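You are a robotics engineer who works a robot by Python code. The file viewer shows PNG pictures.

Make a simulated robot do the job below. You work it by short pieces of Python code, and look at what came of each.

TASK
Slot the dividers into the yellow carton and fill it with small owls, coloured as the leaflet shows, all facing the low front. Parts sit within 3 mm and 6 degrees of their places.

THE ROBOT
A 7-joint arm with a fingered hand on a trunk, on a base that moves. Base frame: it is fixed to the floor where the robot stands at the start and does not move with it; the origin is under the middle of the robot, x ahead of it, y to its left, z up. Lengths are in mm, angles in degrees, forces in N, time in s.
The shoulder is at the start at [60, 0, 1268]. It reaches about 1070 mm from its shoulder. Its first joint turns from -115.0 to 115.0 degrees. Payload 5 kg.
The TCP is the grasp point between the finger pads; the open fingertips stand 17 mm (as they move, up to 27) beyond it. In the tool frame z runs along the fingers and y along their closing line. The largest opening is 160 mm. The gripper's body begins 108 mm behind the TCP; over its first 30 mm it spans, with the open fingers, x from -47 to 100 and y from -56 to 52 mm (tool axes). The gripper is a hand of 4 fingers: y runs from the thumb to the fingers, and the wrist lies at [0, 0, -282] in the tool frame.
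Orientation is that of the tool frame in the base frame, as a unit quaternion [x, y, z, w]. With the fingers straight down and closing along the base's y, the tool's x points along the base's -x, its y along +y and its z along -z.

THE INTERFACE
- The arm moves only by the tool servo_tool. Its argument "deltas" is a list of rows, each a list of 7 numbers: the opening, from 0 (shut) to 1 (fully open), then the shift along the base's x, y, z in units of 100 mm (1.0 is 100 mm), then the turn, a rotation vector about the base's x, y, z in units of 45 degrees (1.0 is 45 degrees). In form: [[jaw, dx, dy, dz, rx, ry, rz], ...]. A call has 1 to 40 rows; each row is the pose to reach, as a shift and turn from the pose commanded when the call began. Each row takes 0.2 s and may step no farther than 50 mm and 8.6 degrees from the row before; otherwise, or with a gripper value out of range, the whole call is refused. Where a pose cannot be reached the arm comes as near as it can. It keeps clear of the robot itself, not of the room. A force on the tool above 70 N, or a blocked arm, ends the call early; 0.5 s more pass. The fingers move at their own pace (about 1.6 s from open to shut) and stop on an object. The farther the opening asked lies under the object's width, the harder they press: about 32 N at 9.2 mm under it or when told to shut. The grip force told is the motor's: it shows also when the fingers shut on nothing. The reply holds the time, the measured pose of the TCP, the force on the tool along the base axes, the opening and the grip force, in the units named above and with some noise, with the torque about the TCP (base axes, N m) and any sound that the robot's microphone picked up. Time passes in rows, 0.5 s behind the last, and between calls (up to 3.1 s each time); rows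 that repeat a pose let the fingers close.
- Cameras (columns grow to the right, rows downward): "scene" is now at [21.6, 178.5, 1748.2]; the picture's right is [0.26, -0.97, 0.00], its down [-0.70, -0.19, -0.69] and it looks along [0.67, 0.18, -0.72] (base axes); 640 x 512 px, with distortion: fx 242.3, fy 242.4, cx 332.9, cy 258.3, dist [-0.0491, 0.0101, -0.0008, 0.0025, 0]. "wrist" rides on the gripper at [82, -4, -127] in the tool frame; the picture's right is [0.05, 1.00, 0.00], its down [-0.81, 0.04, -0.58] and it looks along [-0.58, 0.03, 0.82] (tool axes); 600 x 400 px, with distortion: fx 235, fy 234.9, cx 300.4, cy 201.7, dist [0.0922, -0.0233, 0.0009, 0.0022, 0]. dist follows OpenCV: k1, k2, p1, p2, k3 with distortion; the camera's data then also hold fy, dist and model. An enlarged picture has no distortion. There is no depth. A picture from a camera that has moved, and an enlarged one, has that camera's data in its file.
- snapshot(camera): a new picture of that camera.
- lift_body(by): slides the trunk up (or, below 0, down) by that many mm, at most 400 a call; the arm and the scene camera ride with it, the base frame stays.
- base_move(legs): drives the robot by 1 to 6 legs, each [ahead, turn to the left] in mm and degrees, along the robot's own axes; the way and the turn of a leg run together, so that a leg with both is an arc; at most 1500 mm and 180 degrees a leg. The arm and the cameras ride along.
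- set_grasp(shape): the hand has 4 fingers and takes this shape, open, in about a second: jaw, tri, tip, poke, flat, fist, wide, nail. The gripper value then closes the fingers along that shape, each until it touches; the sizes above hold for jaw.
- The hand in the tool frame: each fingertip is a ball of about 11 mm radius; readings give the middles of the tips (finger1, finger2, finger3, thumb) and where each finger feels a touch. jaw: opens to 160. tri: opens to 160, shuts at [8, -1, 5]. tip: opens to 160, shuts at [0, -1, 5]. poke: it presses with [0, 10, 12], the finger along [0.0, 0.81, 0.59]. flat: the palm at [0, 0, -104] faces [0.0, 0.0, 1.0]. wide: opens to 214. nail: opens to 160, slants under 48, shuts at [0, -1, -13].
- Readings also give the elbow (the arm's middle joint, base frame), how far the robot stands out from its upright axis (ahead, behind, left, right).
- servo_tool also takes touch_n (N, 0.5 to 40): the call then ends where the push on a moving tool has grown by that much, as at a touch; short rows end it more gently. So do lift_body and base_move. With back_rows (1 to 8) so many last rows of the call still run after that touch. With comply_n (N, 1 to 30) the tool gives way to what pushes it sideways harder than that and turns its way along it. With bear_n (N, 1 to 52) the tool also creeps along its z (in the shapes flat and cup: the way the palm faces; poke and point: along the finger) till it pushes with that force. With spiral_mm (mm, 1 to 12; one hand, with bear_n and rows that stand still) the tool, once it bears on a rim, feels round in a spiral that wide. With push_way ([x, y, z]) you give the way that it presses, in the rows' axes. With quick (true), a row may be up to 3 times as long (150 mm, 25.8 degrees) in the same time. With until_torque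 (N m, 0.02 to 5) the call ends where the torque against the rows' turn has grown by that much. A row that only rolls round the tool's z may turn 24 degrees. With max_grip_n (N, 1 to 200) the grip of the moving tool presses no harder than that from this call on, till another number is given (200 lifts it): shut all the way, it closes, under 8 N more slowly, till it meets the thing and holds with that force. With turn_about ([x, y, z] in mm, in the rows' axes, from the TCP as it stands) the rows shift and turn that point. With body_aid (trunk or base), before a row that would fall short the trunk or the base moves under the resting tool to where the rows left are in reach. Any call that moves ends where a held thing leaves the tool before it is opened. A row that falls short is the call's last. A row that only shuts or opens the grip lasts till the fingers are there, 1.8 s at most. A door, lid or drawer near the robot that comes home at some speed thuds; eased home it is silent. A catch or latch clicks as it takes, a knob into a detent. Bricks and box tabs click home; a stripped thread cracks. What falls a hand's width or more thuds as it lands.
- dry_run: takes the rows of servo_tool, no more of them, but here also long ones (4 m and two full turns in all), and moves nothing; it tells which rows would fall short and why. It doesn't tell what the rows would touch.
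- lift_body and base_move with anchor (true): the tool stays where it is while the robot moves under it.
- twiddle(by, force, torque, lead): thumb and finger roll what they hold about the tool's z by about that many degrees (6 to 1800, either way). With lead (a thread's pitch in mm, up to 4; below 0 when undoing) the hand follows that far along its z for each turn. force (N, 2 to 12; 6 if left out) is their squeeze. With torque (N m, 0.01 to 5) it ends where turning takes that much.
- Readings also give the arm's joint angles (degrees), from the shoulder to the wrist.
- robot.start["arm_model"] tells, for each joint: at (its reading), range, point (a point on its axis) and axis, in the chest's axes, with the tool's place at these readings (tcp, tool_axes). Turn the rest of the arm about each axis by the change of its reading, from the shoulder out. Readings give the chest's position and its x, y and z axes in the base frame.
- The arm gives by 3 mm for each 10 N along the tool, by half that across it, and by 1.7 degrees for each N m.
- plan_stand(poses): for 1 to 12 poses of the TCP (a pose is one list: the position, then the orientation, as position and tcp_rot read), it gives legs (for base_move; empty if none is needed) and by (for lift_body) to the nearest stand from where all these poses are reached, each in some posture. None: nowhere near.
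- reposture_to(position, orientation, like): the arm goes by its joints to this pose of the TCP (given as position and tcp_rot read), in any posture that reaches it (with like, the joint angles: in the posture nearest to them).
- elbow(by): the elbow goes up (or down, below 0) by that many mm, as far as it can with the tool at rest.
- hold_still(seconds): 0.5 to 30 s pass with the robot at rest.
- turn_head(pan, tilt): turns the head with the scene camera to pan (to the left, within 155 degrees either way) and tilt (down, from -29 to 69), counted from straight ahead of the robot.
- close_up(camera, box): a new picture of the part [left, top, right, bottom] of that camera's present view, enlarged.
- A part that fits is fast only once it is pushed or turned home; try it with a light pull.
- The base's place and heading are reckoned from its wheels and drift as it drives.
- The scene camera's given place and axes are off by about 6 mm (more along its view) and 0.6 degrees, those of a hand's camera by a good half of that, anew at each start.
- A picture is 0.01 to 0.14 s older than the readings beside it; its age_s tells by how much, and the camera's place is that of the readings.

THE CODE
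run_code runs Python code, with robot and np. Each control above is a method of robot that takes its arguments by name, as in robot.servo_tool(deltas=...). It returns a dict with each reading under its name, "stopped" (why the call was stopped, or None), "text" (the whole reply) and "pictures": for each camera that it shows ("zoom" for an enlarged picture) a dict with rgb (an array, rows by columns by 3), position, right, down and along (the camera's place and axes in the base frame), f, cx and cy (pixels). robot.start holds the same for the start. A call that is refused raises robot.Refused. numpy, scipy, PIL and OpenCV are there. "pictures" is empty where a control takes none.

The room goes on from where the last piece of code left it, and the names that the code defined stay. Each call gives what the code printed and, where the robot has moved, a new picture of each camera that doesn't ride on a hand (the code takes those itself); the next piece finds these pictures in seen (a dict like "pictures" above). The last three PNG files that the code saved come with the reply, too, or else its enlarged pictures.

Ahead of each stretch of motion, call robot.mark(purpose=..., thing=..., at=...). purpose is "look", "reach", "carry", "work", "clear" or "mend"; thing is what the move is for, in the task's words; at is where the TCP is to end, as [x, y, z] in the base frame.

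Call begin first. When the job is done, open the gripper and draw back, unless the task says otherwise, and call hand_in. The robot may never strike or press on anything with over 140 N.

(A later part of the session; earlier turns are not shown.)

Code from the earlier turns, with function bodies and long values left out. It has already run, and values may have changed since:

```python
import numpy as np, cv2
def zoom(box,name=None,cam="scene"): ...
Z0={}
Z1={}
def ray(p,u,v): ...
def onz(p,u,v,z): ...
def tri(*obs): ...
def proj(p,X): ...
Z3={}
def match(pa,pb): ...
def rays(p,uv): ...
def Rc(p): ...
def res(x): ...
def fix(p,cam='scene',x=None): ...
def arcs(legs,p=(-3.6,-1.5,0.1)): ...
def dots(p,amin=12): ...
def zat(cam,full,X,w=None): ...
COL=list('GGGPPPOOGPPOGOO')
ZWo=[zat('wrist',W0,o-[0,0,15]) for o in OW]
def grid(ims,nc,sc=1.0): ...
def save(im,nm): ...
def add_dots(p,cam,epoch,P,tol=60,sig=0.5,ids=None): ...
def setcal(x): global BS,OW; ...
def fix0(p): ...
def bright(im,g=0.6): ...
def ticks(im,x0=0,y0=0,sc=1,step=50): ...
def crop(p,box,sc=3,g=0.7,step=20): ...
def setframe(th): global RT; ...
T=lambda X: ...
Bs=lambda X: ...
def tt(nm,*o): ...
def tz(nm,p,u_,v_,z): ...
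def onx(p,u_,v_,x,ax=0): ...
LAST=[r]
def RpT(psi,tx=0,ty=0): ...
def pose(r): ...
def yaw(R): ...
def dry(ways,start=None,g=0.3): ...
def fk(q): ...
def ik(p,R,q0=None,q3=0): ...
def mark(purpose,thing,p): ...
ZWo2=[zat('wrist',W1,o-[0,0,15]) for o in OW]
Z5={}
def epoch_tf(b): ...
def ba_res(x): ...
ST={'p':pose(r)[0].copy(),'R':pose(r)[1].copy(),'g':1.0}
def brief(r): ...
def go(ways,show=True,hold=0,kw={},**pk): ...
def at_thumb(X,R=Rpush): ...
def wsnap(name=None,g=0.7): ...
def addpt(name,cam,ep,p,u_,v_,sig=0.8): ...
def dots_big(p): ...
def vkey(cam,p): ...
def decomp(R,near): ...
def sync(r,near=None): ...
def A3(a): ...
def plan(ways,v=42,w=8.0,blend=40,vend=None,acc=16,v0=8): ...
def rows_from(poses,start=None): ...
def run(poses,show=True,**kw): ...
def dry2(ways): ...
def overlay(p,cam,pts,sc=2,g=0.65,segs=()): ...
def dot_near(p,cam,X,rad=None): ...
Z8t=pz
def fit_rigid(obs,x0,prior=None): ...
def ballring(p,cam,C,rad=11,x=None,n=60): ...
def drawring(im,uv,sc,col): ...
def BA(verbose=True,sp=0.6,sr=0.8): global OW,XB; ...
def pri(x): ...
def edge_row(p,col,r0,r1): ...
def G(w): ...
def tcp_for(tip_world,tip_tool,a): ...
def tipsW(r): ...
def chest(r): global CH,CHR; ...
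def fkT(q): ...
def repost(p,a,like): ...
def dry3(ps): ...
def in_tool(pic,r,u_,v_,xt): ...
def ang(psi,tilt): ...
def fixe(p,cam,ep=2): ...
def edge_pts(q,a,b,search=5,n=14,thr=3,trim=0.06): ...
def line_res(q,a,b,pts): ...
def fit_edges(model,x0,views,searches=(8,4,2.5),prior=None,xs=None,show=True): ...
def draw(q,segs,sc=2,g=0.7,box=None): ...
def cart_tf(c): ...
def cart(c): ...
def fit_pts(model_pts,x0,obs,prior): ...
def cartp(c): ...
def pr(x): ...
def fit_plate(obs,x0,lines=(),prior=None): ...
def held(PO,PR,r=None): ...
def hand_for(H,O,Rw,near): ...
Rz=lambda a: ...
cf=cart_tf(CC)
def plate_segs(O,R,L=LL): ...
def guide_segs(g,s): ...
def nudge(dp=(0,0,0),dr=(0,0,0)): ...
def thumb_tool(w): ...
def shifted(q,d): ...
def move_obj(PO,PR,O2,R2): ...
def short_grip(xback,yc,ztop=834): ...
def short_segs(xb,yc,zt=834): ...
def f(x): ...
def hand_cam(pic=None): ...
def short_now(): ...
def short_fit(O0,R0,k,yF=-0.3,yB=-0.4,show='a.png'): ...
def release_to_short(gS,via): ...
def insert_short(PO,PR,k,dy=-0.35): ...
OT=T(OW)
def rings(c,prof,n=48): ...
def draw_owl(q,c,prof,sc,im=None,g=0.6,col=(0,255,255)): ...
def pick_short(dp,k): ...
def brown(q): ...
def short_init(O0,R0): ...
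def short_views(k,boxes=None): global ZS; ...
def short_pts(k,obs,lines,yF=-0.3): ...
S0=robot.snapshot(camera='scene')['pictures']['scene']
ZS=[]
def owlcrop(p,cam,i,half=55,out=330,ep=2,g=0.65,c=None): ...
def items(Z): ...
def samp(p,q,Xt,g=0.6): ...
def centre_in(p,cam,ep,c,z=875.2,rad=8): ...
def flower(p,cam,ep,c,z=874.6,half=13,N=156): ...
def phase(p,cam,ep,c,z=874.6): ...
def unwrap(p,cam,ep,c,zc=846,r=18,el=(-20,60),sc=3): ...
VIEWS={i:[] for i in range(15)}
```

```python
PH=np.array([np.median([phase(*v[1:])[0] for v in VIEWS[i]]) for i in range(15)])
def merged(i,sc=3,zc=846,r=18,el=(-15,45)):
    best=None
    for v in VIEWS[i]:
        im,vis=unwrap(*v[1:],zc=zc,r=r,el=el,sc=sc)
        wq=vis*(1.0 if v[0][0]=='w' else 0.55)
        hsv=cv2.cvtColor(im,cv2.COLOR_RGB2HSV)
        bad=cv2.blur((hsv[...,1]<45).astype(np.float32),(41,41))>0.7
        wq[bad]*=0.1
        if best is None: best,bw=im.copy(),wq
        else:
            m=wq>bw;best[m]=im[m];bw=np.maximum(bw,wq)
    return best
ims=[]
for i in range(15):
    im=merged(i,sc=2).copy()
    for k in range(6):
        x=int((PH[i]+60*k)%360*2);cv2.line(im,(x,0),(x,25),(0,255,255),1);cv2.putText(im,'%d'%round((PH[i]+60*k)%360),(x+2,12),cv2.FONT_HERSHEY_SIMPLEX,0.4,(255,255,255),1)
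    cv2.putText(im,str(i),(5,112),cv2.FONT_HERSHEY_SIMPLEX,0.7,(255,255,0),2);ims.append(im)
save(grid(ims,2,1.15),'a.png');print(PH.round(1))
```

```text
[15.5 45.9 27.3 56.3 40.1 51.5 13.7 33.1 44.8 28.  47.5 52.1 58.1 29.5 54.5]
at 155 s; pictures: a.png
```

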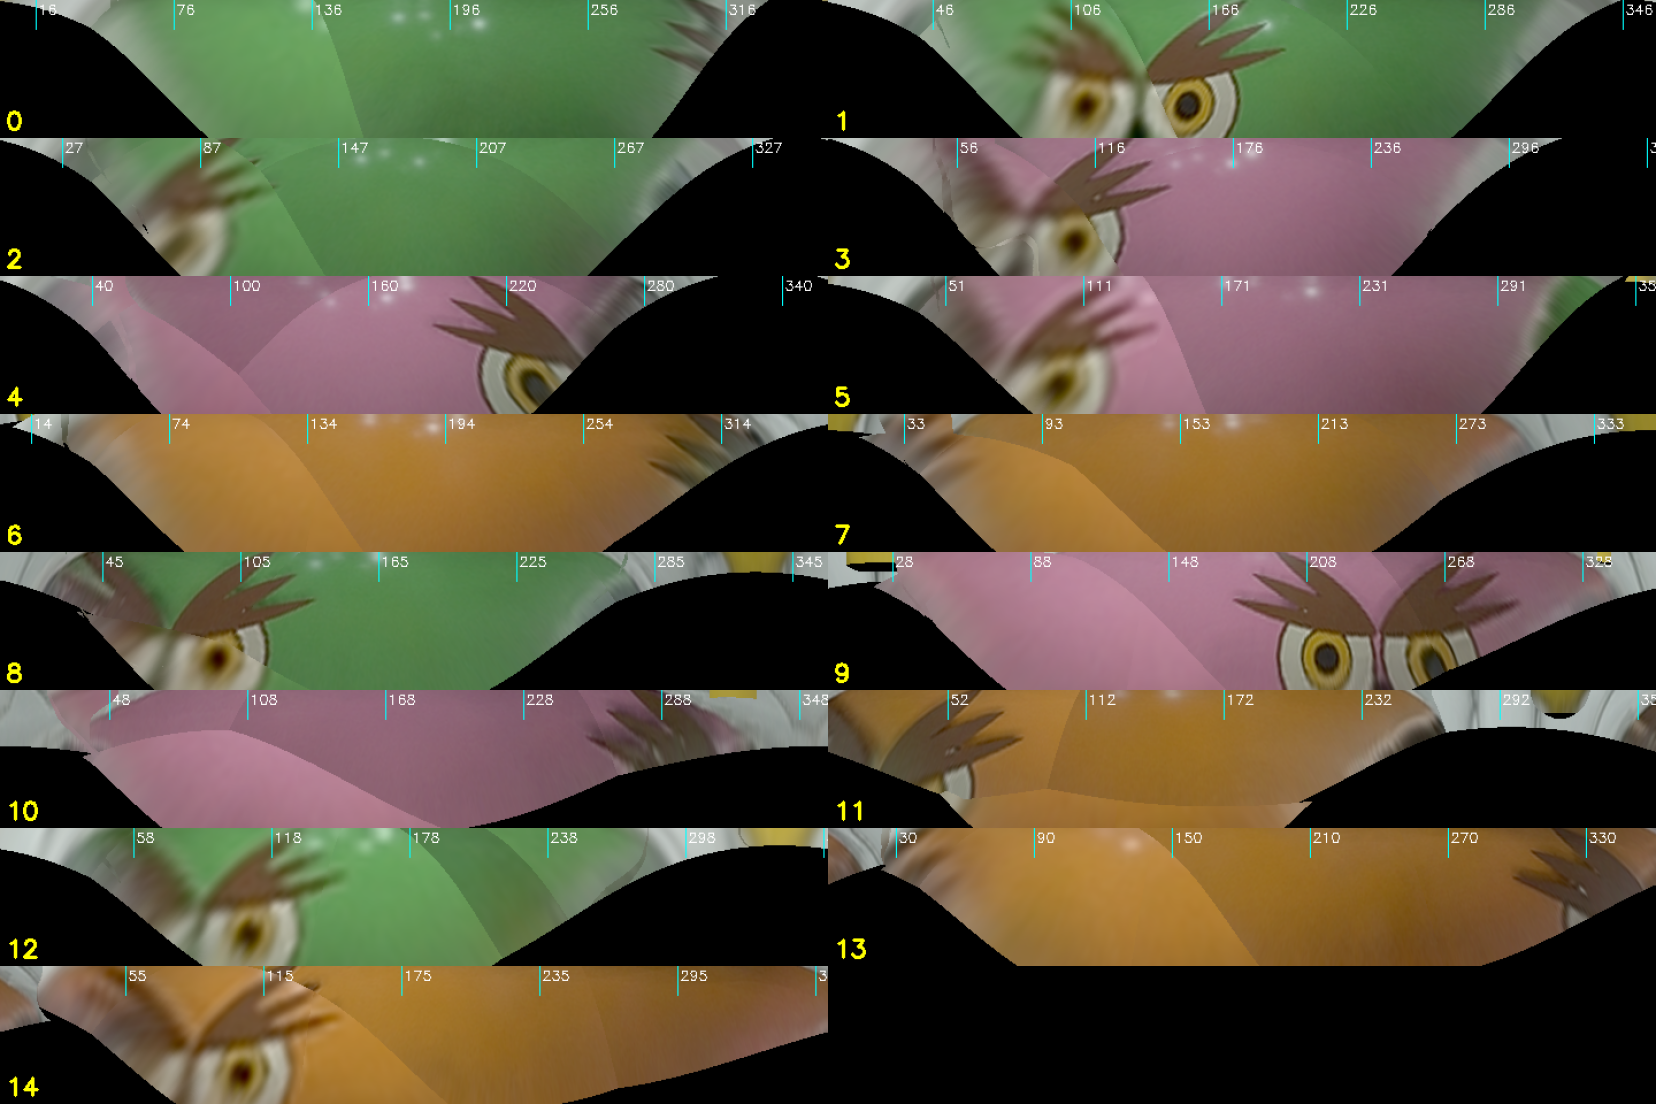

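```python
rough=np.array([345,136,57,86,250,81,344,3,75,238,318,22,88,0,84.])
FACE=PH+30+60*np.round((rough-PH-30)/60);print(FACE.round(1))
TGT=180.18
DL=(TGT-FACE+180)%360-180;print(DL.round(1))
def ang2(psi,tilt=4,lean=0):
    R=RpT(psi);v=-tilt*R[:,0]-lean*R[:,1];return np.array([psi,v[0],v[1]])
PIN=np.array([0,0,4.8]);ZP=869.
def cell(r,c): return cf([62.3,0,-62.3][r],[124.6,62.3,0,-62.3,-124.6][c]-0.3,0)
def test(pw,a):
    p=tcp_for(pw,PIN,a);R=RpT(*a);wr=p-282*R[:,2];d=np.linalg.norm(wr-[275,-199,1268])
    az=np.degrees(np.arctan2(wr[1]+199,wr[0]-275))
    return 'reach %.0f J7~%.0f'%(d,-102.6-a[0]+az)
for i,c in [(5,4),(14,3),(12,2),(3,1),(13,0),(11,0)]:
    d=DL[i]%360
    print(i,COL[i],'pick',round(10-d),test([*OT[i][:2],ZP],ang2(10-d,3,9)),'| place',test(cell(0,c)+[0,0,875],ang2(10,3,9)))
a1=ang2(10-DL[5],3,9);g1=tcp_for([*OT[5][:2],ZP],PIN,a1)
p0_=ST['p'].copy();a0_=ST['a'].copy()
gsave=ST['g'];ST['g']=G(8)
ps0=[(p0_,ST['R'],G(8),a0_)]*2
ps=plan([(p0_+[0,0,48],a0_,G(8),16),(np.array([725,-90,945.]),ang2(-22,5,3),G(20)),(np.array([800,-205,950.]),ang2(-60,3,7),G(50)),(g1+[0,0,62],a1,G(80))],v=42,w=7.5,blend=50)
ST['g']=gsave
dry3(ps0+ps)
for x in ps: print(x[0].round(0),x[3].round(0))
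```

```text
[345.5 135.9  57.3  86.3 250.1  81.5 343.7   3.1  74.8 238.  317.5  22.1  88.1  -0.5  84.5]
[-165.4   44.2  122.8   93.9  -69.9   98.7 -163.6  177.1  105.4  -57.9 -137.4  158.1   92.1 -179.3   95.7]
5 P pick -89 reach 610 J7~-14 | place reach 503 J7~-97
14 O pick -86 reach 441 J7~-35 | place reach 523 J7~-90
12 G pick -82 reach 476 J7~-21 | place reach 550 J7~-84
3 P pick -84 reach 721 J7~-39 | place reach 582 J7~-78
13 O pick -171 reach 509 J7~58 | place reach 618 J7~-73
11 O pick -148 reach 589 J7~8 | place reach 618 J7~-73
19 every row is in reach
[710. -10. 849.] [-0. 10. -0.]
[710. -10. 865.] [-0. 10. -0.]
[711. -13. 880.] [-1. 10. -0.]
[713. -26. 896.] [-4.  9. -1.]
[717. -49. 913.] [-11.   7.  -2.]
[723. -74. 931.] [-18.   5.  -4.]
[732. -97. 943.] [-25.   3.  -5.]
[ 744. -119.  946.] [-32.   1.  -5.]
[ 758. -141.  947.] [-39.  -0.  -5.]
[ 772. -163.  948.] [-46.  -2.  -6.]
[ 787. -184.  949.] [-53.  -3.  -6.]
[ 803. -202.  949.] [-60.  -4.  -6.]
[ 823. -215.  946.] [-67.  -6.  -5.]
[ 846. -224.  943.] [-75.  -7.  -5.]
[ 868. -233.  939.] [-82.  -8.  -4.]
[ 883. -239.  937.] [-87.  -9.  -3.]
[ 889. -242.  936.] [-89.  -9.  -3.]
at 155 s; pictures: scene
```

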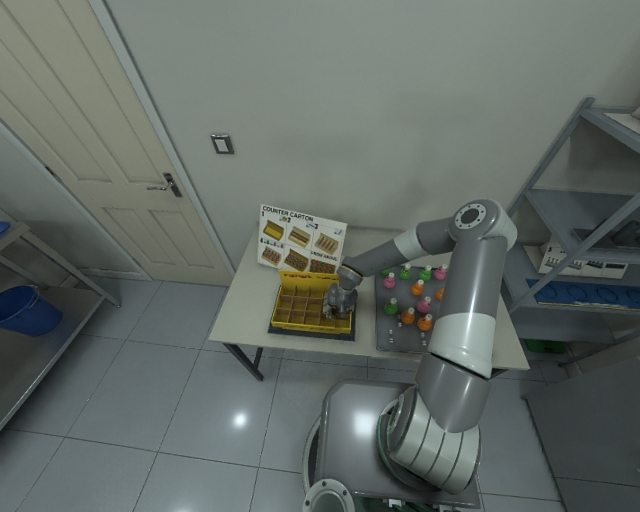

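```python
q=fix(S0)
for z in (900,950,1000,1050): print(z,T(onz(q,347,223,z)),T(onz(q,261,204.5,z)))
print(T(onz(q,257.5,262,781)))
Zl=zoom([250,195,356,280],'a.png')
```

```text
900 [1179.69  -26.5   900.  ] [1287.21  461.92  900.  ]
950 [1123.45  -27.26  950.  ] [1224.58  432.12  950.  ]
1000 [1067.22  -28.01 1000.  ] [1161.95  402.33 1000.  ]
1050 [1010.98  -28.77 1050.  ] [1099.32  372.53 1050.  ]
[972.27 414.75 781.  ]
at 155 s; pictures: a.png
```

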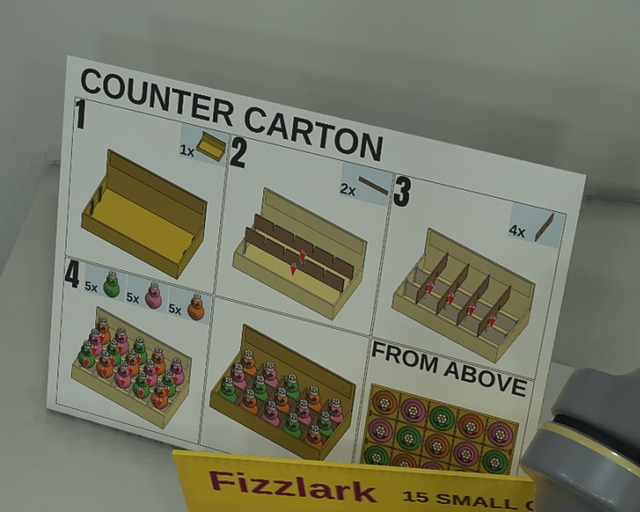

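```python
mark("clear","short divider",p0_+[0,0,48]);run(ps0,show=False)
mark("reach","pink owl",g1);r=run(ps)
r=robot.set_grasp(shape='tip');LAST[0]=r;ST['g']=1.0;brief(r)
S1=robot.snapshot(camera='scene')['pictures']['scene']
Zc=zoom([260,262,366,347],'a.png')
Wp=wsnap('b.png')
```

```text
t 160.1 p [ 890.61 -242.18  934.7 ] psi -88.4 z [ 0.06 -0.15 -0.99] F [ 0.22 -0.6  -0.3 ] w 79.3 gf 0.1 stop: None
  q [27.3, 56.5, 38.5, 91.6, -71.6, 58.5, 20.2] tips [[30.8, 49.9, 5.8], [-0.1, 49.3, 6.6], [-29.8, 50.2, 5.5], [0.4, -51.7, 3.7]] {}
t 161.0 p [ 890.72 -242.01  934.6 ] psi -88.4 z [ 0.05 -0.15 -0.99] F [ 0.19  0.12 -0.3 ] w 158.5 gf 0.0 stop: None
  q [27.2, 56.5, 38.4, 91.6, -71.6, 58.6, 20.2] tips [[30.2, 116.9, -9.2], [-0.3, 90.3, 5.8], [-29.7, 120.1, -11.7], [-0.5, -88.8, 4.7]] {}
at 161 s; pictures: scene, a.png, b.png
```

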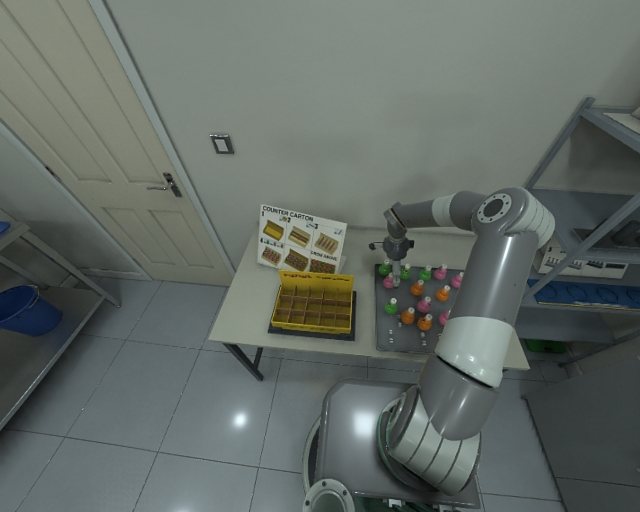

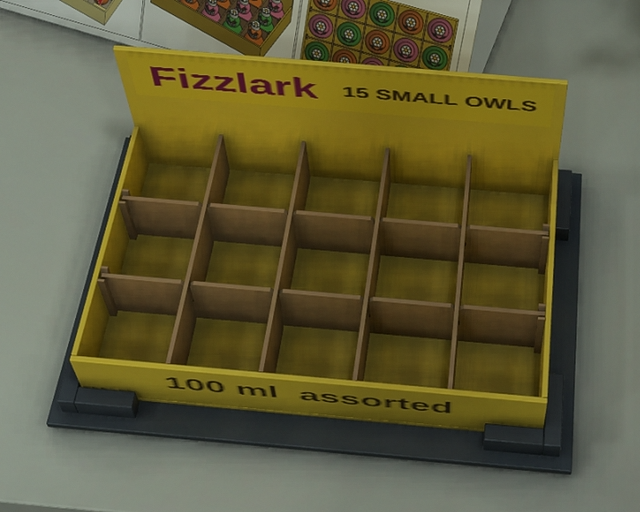

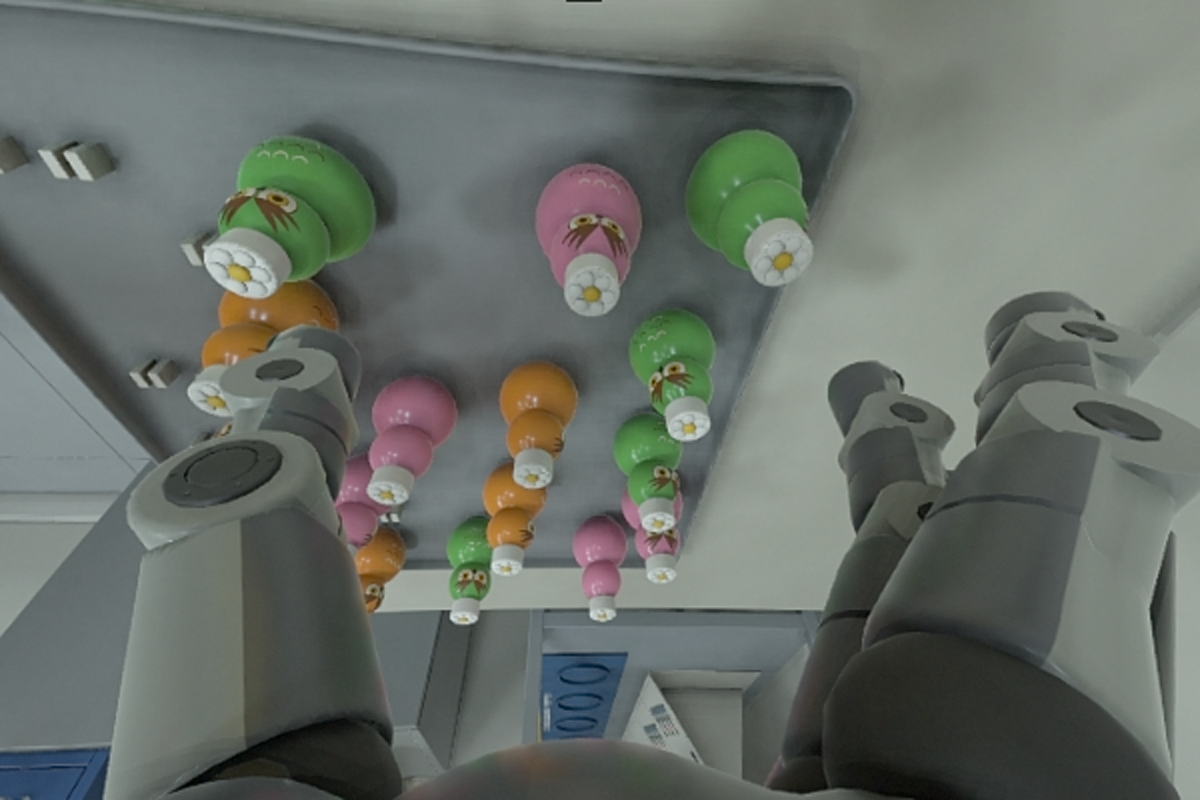

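```python
def carton_segs(zt=840.5):
    s=[]
    for x in (31.15,-31.15): s.append((cf(x,-154,zt),cf(x,154,zt)))
    for y in (93.45,31.15,-31.15,-93.45): s.append((cf(-91,y-0.3,zt),cf(91,y-0.3,zt)))
    c=[cf(92.1,155,843),cf(92.1,-155,843),cf(-92.1,-155,843),cf(-92.1,155,843)]
    s+=[(c[k],c[(k+1)%4]) for k in range(4)]
    return s
im=draw(fix(Zc),carton_segs(),sc=2.5,g=0.7,box=(40,100,600,450));save(im,'a.png')
def see_owl(c,w=100):
    full=robot.snapshot(camera='wrist')['pictures']['wrist']
    return zat('wrist',full,Bs(c),w)
zz=see_owl([*OT[5][:2],865]);c=centre_in(zz,'wrist',2,OT[5]);print(c-OT[5],phase(zz,'wrist',2,c),PH[5])
print('pose',pose(LAST[0])[0]-ST['p'])
```

```text
[ 0.88 -0.15 -0.04] (np.float64(51.7489531623187), np.float64(0.06773815459979278)) 51.49763597756905
pose [ 1.23 -0.32 -1.13]
at 161 s; pictures: a.png
```

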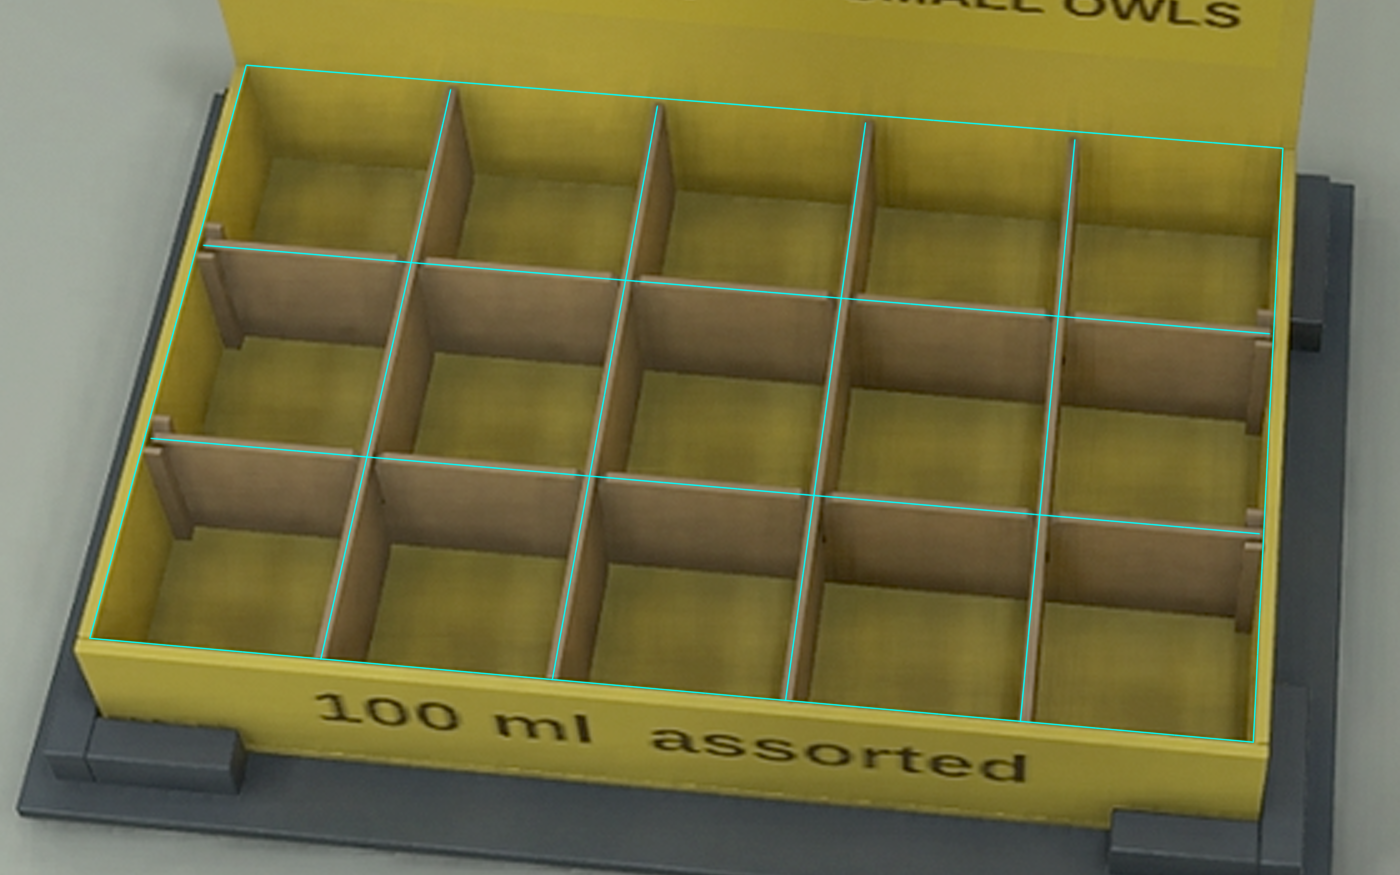

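```python
ps=plan([(g1+[0,0,28],a1,G(36),5.5),(g1,a1,G(36),10)],v=10,w=7.5,blend=5,vend=5)
for x in ps: print(x[0].round(0),round(x[2]*160))
mark("reach","pink owl",g1);r=run(ps,max_grip_n=10)
Wa=wsnap('a.png');print(tipsW(r))
Sa=robot.snapshot(camera='scene')['pictures']['scene'];Za=zat('scene',Sa,Bs(g1+[0,0,30]));save(cv2.resize(bright(Za['rgb'],0.7),None,fx=2,fy=2,interpolation=cv2.INTER_CUBIC),'b.png')
```

```text
[ 889. -242.  931.] 142
[ 889. -242.  926.] 123
[ 889. -242.  921.] 105
[ 889. -242.  916.] 87
[ 889. -242.  911.] 69
[ 889. -242.  906.] 50
[ 889. -242.  900.] 36
[ 889. -242.  891.] 36
[ 889. -242.  882.] 36
[ 889. -242.  874.] 36
t 163.5 p [ 888.73 -241.63  874.8 ] psi -88.4 z [ 0.05 -0.15 -0.99] F [ 0.04  0.45 -0.1 ] w 40.3 gf 5.5 stop: None
  q [24.6, 62.4, 34.6, 89.5, -73.6, 53.7, 24.3] tips [[29.8, 124.5, -13.8], [0.1, 24.1, 4.6], [-29.8, 123.8, -13.8], [0.1, -36.3, 3.8]] {}
[[1011.68 -206.65  890.22]
 [ 913.03 -241.54  871.45]
 [1012.18 -265.58  899.11]
 [ 852.69 -243.11  869.21]]
at 163 s; pictures: scene, a.png, b.png
```

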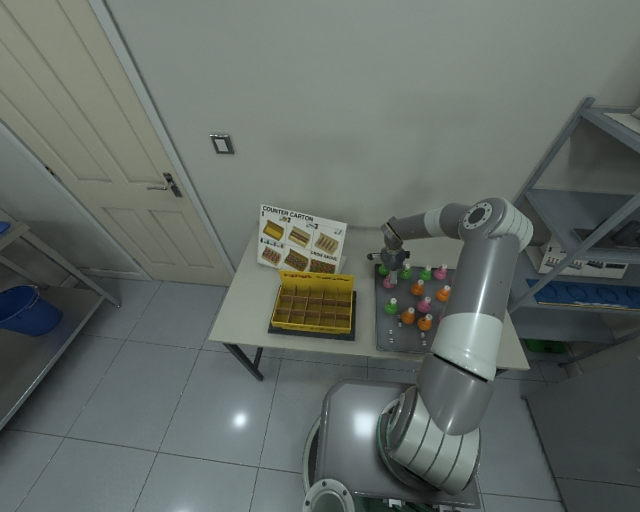

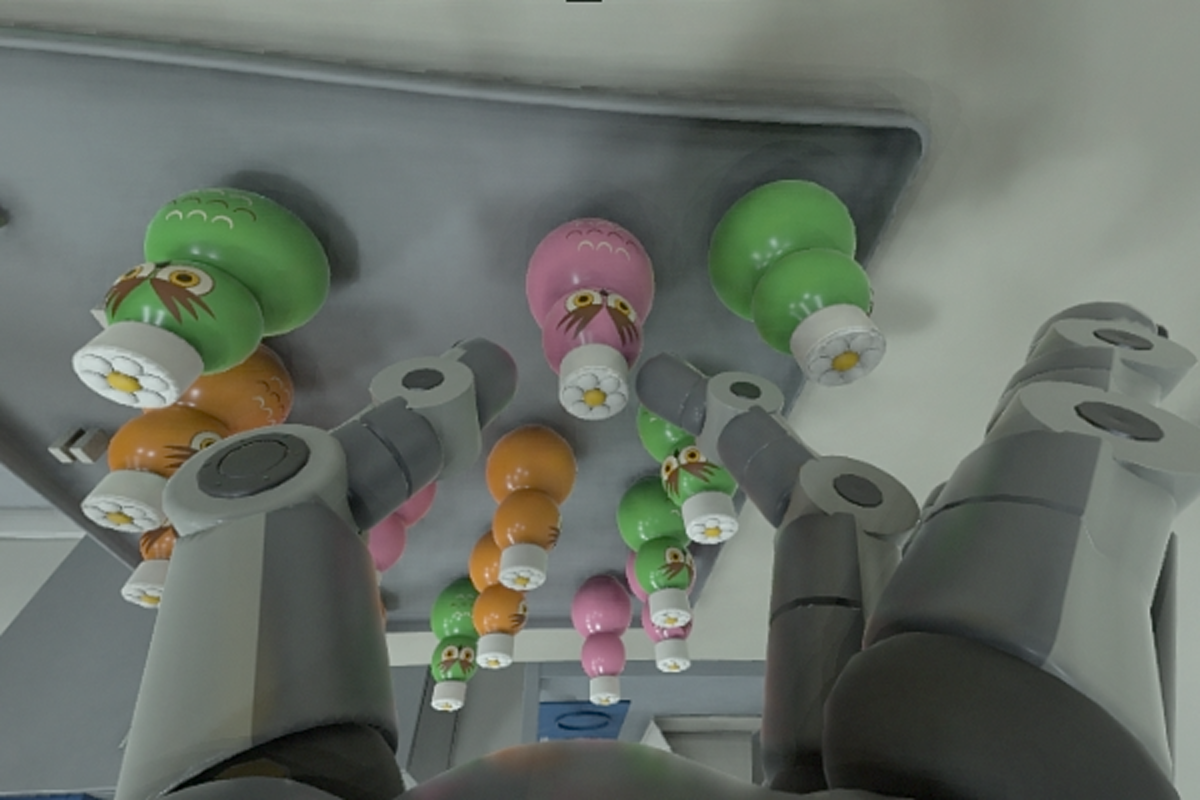

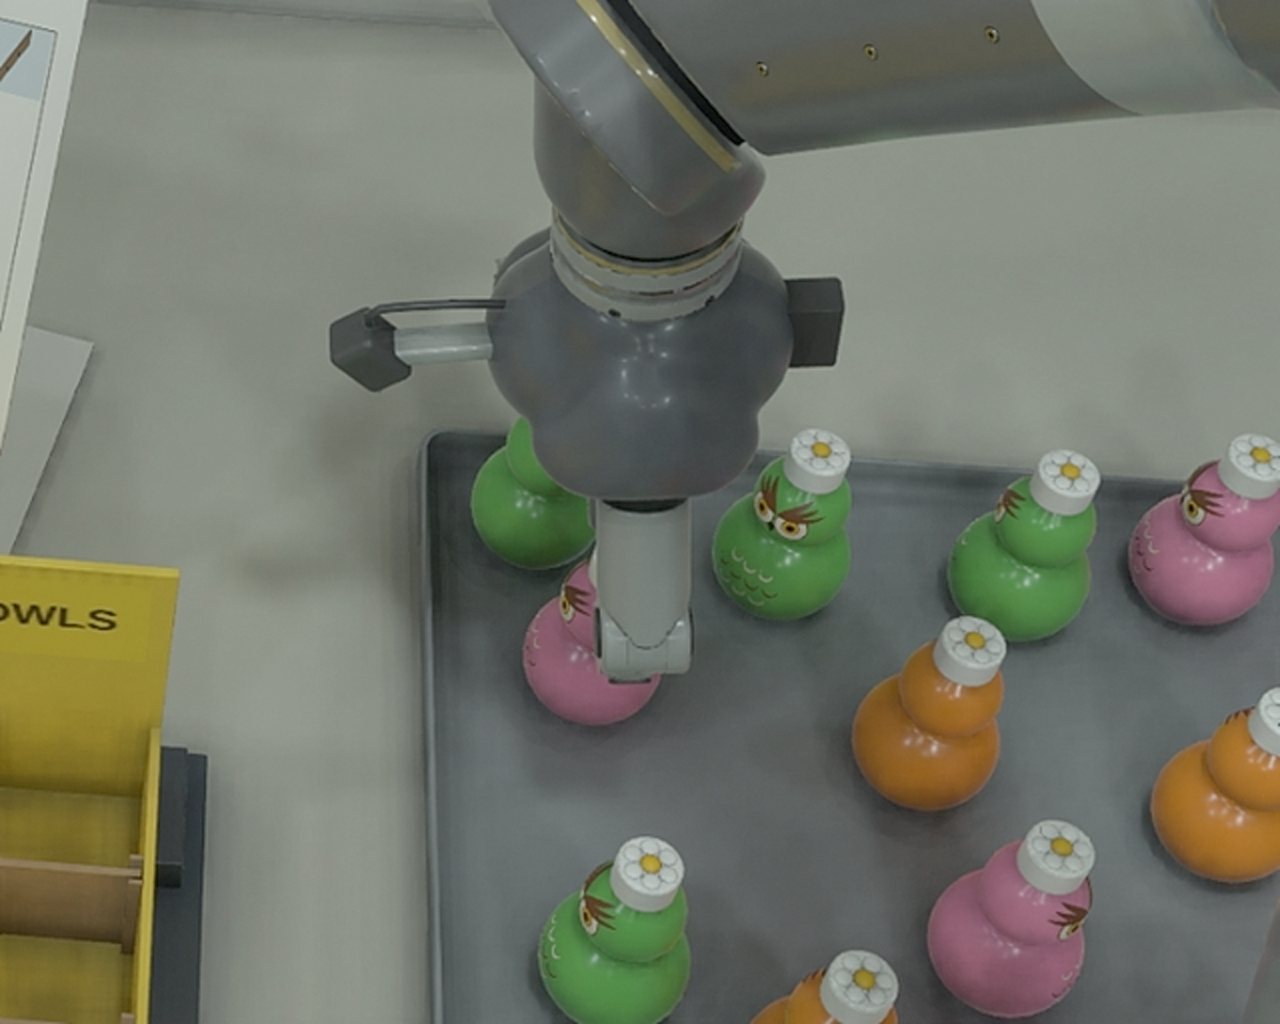

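```python
print(r['text'])
rr=robot.snapshot(camera='wrist');print(rr['text'])
Wb=rr['pictures']['wrist']
zz=zoom([200,130,400,263],None,'wrist');save(cv2.resize(bright(zz['rgb'],0.6),None,fx=2,fy=2,interpolation=cv2.INTER_CUBIC),'a.png')
```

```text
clock: 163.5
position: [885.5, 253.2, 874.8]
tcp_rot: [0.479, 0.874, -0.014, 0.078]
wrist_force: [-0.2, 0.4, -0.1]
torque: [0.04, -0.02, 0.01]
grip_width: 40.3
finger_force: 5.5
shape: tip
fingertips: [[29.8, 124.5, -13.8], [0.1, 24.1, 4.6], [-29.8, 123.8, -13.8], [0.1, -36.3, 3.8]]
joint angles: [24.6, 62.4, 34.6, 89.5, -73.6, 53.7, 24.3]
elbow: [689.1, 38.5, 1417.3]
joints allow a turn about the tool's z of: [240.0, -190.0]
trunk travel left (down, up): [-877.0, 113.0]
robot x, y, heading: [284.0, -57.6, 31.2]
stands out: [813.0, 302.0, 345.0, 345.0]
chest position: [285.7, -56.8, 1269.3]
chest axes: [[0.8555, 0.5178, -0.0001], [-0.5178, 0.8555, 0.0], [0.0001, 0.0001, 1.0]]
head pan, tilt: [5.0, 49.9]
taken
at 163 s; pictures: a.png
```

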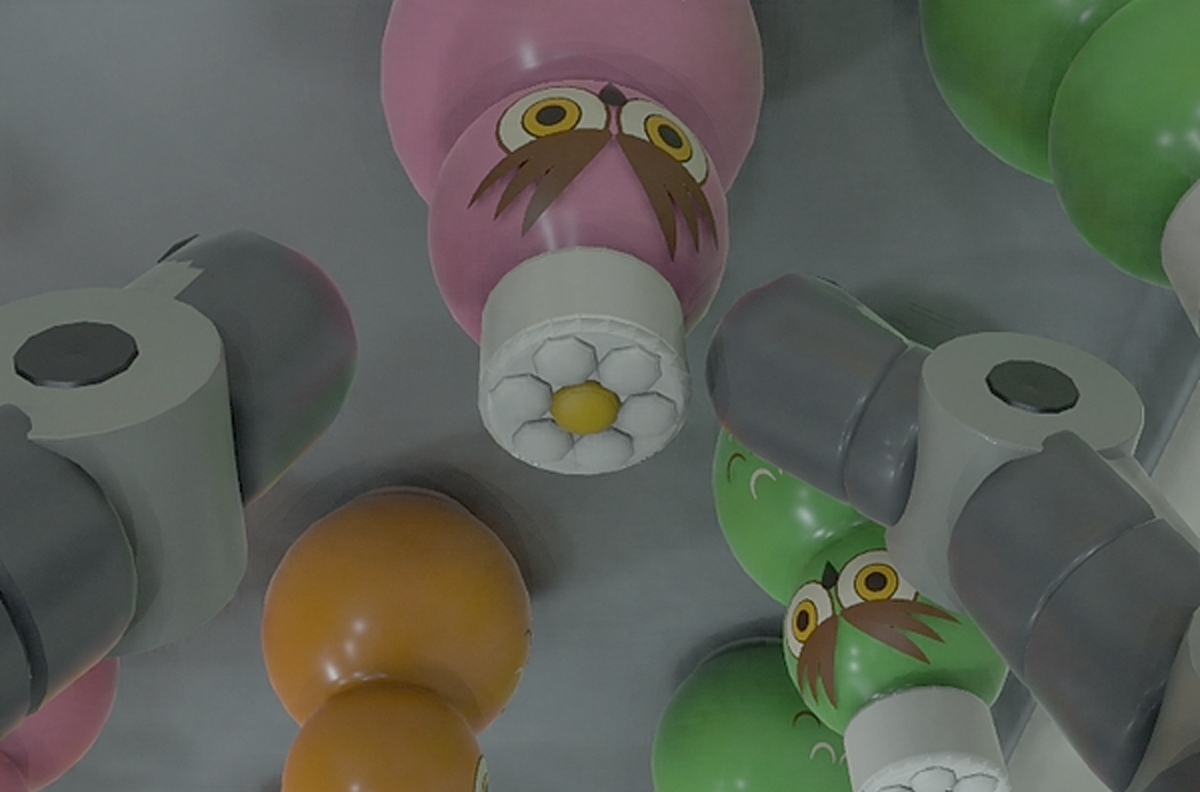

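```python
print(np.abs(Wa['rgb'].astype(float)-Wb['rgb']).mean(), Wa.get('age_s'),Wb.get('age_s'))
for i in (5,0,12):
    z_=zat('wrist',Wb,Bs(OT[i]));c=centre_in(z_,'wrist',2,OT[i]);print(i,c-OT[i],phase(z_,'wrist',2,c)[0],PH[i])
p_,R_=pose(r);q=fix(zz,'wrist')
def ball_ring(q,X,rad):
    X=Bs(X);d=X-q['position'];L_=np.linalg.norm(d);d/=L_;e1=np.cross(d,q['down']);e1/=np.linalg.norm(e1);e2=np.cross(d,e1)
    a=np.linspace(0,2*np.pi,40)[:,None];return proj(q,X+rad*L_/np.sqrt(L_*L_-rad*rad)*(np.cos(a)*e1+np.sin(a)*e2))
im=cv2.resize(bright(zz['rgb'],0.6),None,fx=2,fy=2,interpolation=cv2.INTER_CUBIC)
tp=tipsW(r);drawring(im,ball_ring(q,tp[1],11),2,(0,255,255));drawring(im,ball_ring(q,tp[3],13),2,(0,255,255))
for X in rings(OT[5],[(11,874),(11,861.5)]): drawring(im,proj(q,Bs(X)),2,(255,0,0))
save(im,'a.png')
save(np.clip(np.abs(Wa['rgb'].astype(float)-Wb['rgb'])*5,0,255).astype(np.uint8),'b.png')
```

```text
8.480105555555555 0.025 0.025
5 [ 0.39 -1.44 -0.04] 51.60768599153589 51.49763597756905
0 [ 0.77 -1.38 -0.04] 16.002757672384522 15.540044749340439
12 [ 0.16 -1.67 -0.04] 58.2616272362754 58.078090329454
at 163 s; pictures: a.png, b.png
```

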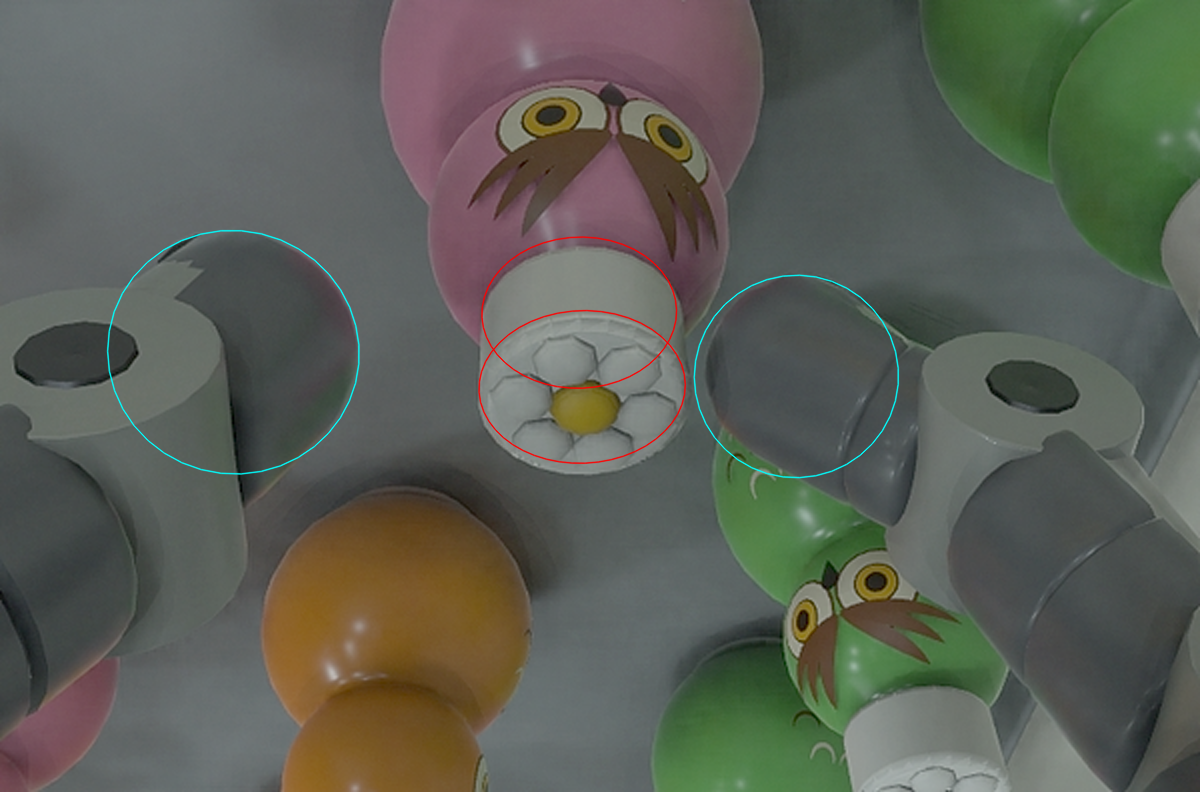

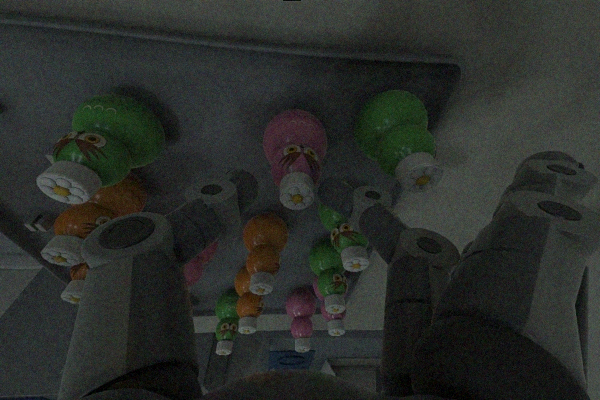

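```python
mark("reach","pink owl",g1)
r=run([(ST['p'],ST['R'],G(32),ST['a'])])
```

```text
t 164.4 p [ 888.86 -241.59  874.4 ] psi -88.5 z [ 0.05 -0.15 -0.99] F [0.36 0.02 0.5 ] w 32.4 gf 0.1 stop: None
  q [25.1, 62.6, 35.5, 89.5, -74.6, 54.2, 24.5] tips [[29.3, 123.0, -13.1], [-0.4, 25.4, 6.5], [-30.4, 122.3, -12.4], [-0.4, -29.0, 4.1]] {'mean force': [-0.07, 0.25, 0.05]}
at 164 s; pictures: scene
```

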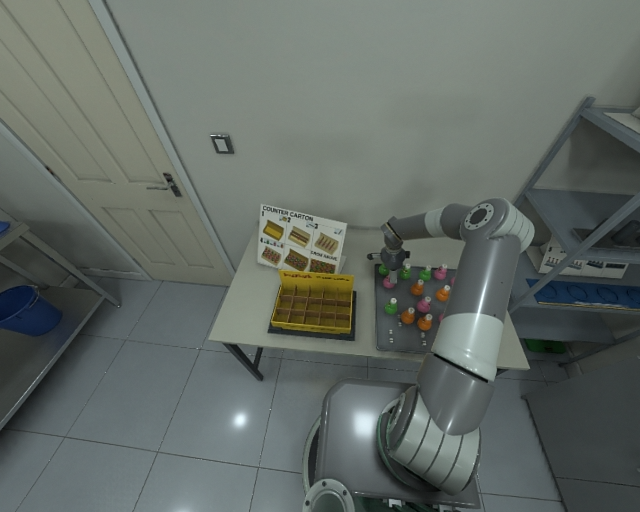

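```python
r=run([(ST['p'],ST['R'],G(15),ST['a'])],max_grip_n=12)
zz=zoom([230,130,370,223],None,'wrist');save(cv2.resize(bright(zz['rgb'],0.6),None,fx=2,fy=2,interpolation=cv2.INTER_CUBIC),'a.png')
c=centre_in(zz,'wrist',2,OT[5]);print(c-OT[5],phase(zz,'wrist',2,c)[0],PH[5])
Wb=wsnap()
for i in (5,0,12):
    z_=zat('wrist',Wb,Bs(OT[i]));c=centre_in(z_,'wrist',2,OT[i]);print(i,c-OT[i],phase(z_,'wrist',2,c)[0],PH[i])
```

```text
t 165.7 p [ 889.   -241.56  874.4 ] psi -88.5 z [ 0.05 -0.15 -0.99] F [-0.17  0.69  0.1 ] w 20.0 gf 11.6 stop: None
  q [25.1, 62.7, 35.5, 89.4, -74.6, 54.2, 24.5] tips [[30.0, 112.0, -5.2], [-0.1, 18.4, 5.2], [-30.2, 110.0, -2.9], [0.7, -20.9, 5.0]] {'mean force': [0.24, -0.04, -0.03], 'touch': [None, [-0.5, 11.3, 4.8], None, [-0.4, -11.0, 3.9]]}
[-0.24 -2.2  -0.04] 50.487427973203935 51.49763597756905
5 [-0.2  -2.19 -0.04] 50.52464052953813 51.49763597756905
0 [ 0.74 -1.31 -0.04] 15.926353271958476 15.540044749340439
12 [ 0.28 -1.58 -0.04] 58.318430315457746 58.078090329454
at 166 s; pictures: scene, a.png
```

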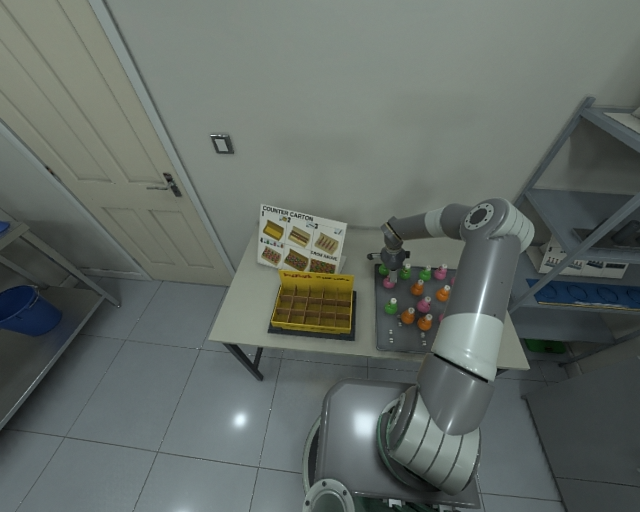

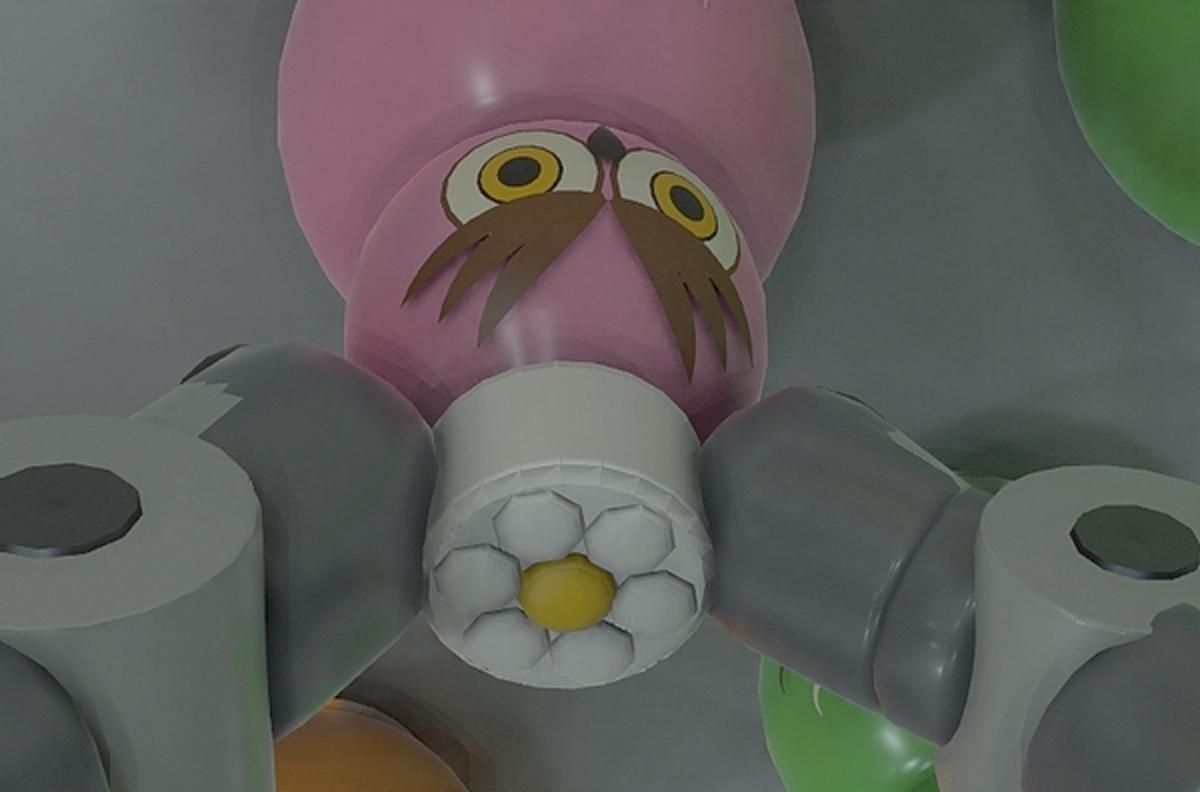

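```python
REF5=(Wb,zz,pose(r))
aB=ang2(10,3,9);cB=cell(0,4);ZQ=ZP+5.5
def tp_(xy,z,a): return tcp_for([xy[0],xy[1],z],PIN,a)
gH=ST['g']
w=[(ST['p']+[0,0,55],a1,gH,22),(tp_((850,-205),975,a1),ang2(-68,3,9),gH),(tp_((772,-115),980,aB),ang2(-15,3,9),gH),(tp_(cB[:2]+[-12,-4],968,aB),aB,gH),(tp_(cB[:2]+[-3,0],ZQ+58,aB),aB,gH,14)]
ps=plan(w,v=42,w=7.5,blend=35)
for x in ps: print(x[0].round(0),x[3].round(0))
if dry3(ps):
    mark("carry","pink owl",tp_(cB,ZQ,aB));r=run(ps)
    Wh=wsnap('a.png');zh=zoom([200,60,400,233],None,'wrist');save(cv2.resize(bright(zh['rgb'],0.6),None,fx=2,fy=2,interpolation=cv2.INTER_CUBIC),'b.png');print(tipsW(r))
```

```text
[ 889. -242.  890.] [-89.  -9.  -3.]
[ 889. -241.  912.] [-88.  -9.  -3.]
[ 884. -237.  933.] [-86.  -9.  -4.]
[ 872. -225.  951.] [-80.  -8.  -5.]
[ 858. -212.  969.] [-72.  -8.  -6.]
[ 845. -199.  979.] [-65.  -7.  -6.]
[ 834. -186.  981.] [-57.  -6.  -7.]
[ 823. -173.  981.] [-50.  -5.  -7.]
[ 812. -161.  982.] [-42.  -3.  -8.]
[ 800. -148.  983.] [-35.  -2.  -8.]
[ 789. -136.  984.] [-27.  -1.  -9.]
[ 778. -123.  984.] [-20.  -0.  -9.]
[ 773. -107.  983.] [-12.   1.  -9.]
[773. -86. 980.] [-5.  2. -9.]
[774. -66. 976.] [ 3.  3. -9.]
[775. -51. 973.] [ 8.  4. -8.]
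[778. -44. 962.] [10.  4. -8.]
[782. -42. 948.] [10.  5. -8.]
[785. -41. 937.] [10.  5. -8.]
19 every row is in reach
t 170.0 p [784.37 -42.59 936.5 ] psi 10.2 z [ 0.14  0.08 -0.99] F [ 0.24 -0.38  0.5 ] w 20.0 gf 11.9 stop: None
  q [26.3, 54.1, 52.1, 114.0, -82.6, 45.3, -41.7] tips [[29.7, 94.9, 5.2], [-0.1, 18.4, 5.2], [-30.5, 100.6, 3.5], [0.7, -20.9, 5.0]] {'touch': [None, [0.0, 11.2, 5.1], None, [0.4, -11.0, 3.9]]}
[[739.41  46.13 931.78]
 [781.95 -24.09 932.34]
 [796.81  61.65 942.88]
 [788.08 -62.87 930.38]]
at 170 s; pictures: scene, a.png, b.png
```

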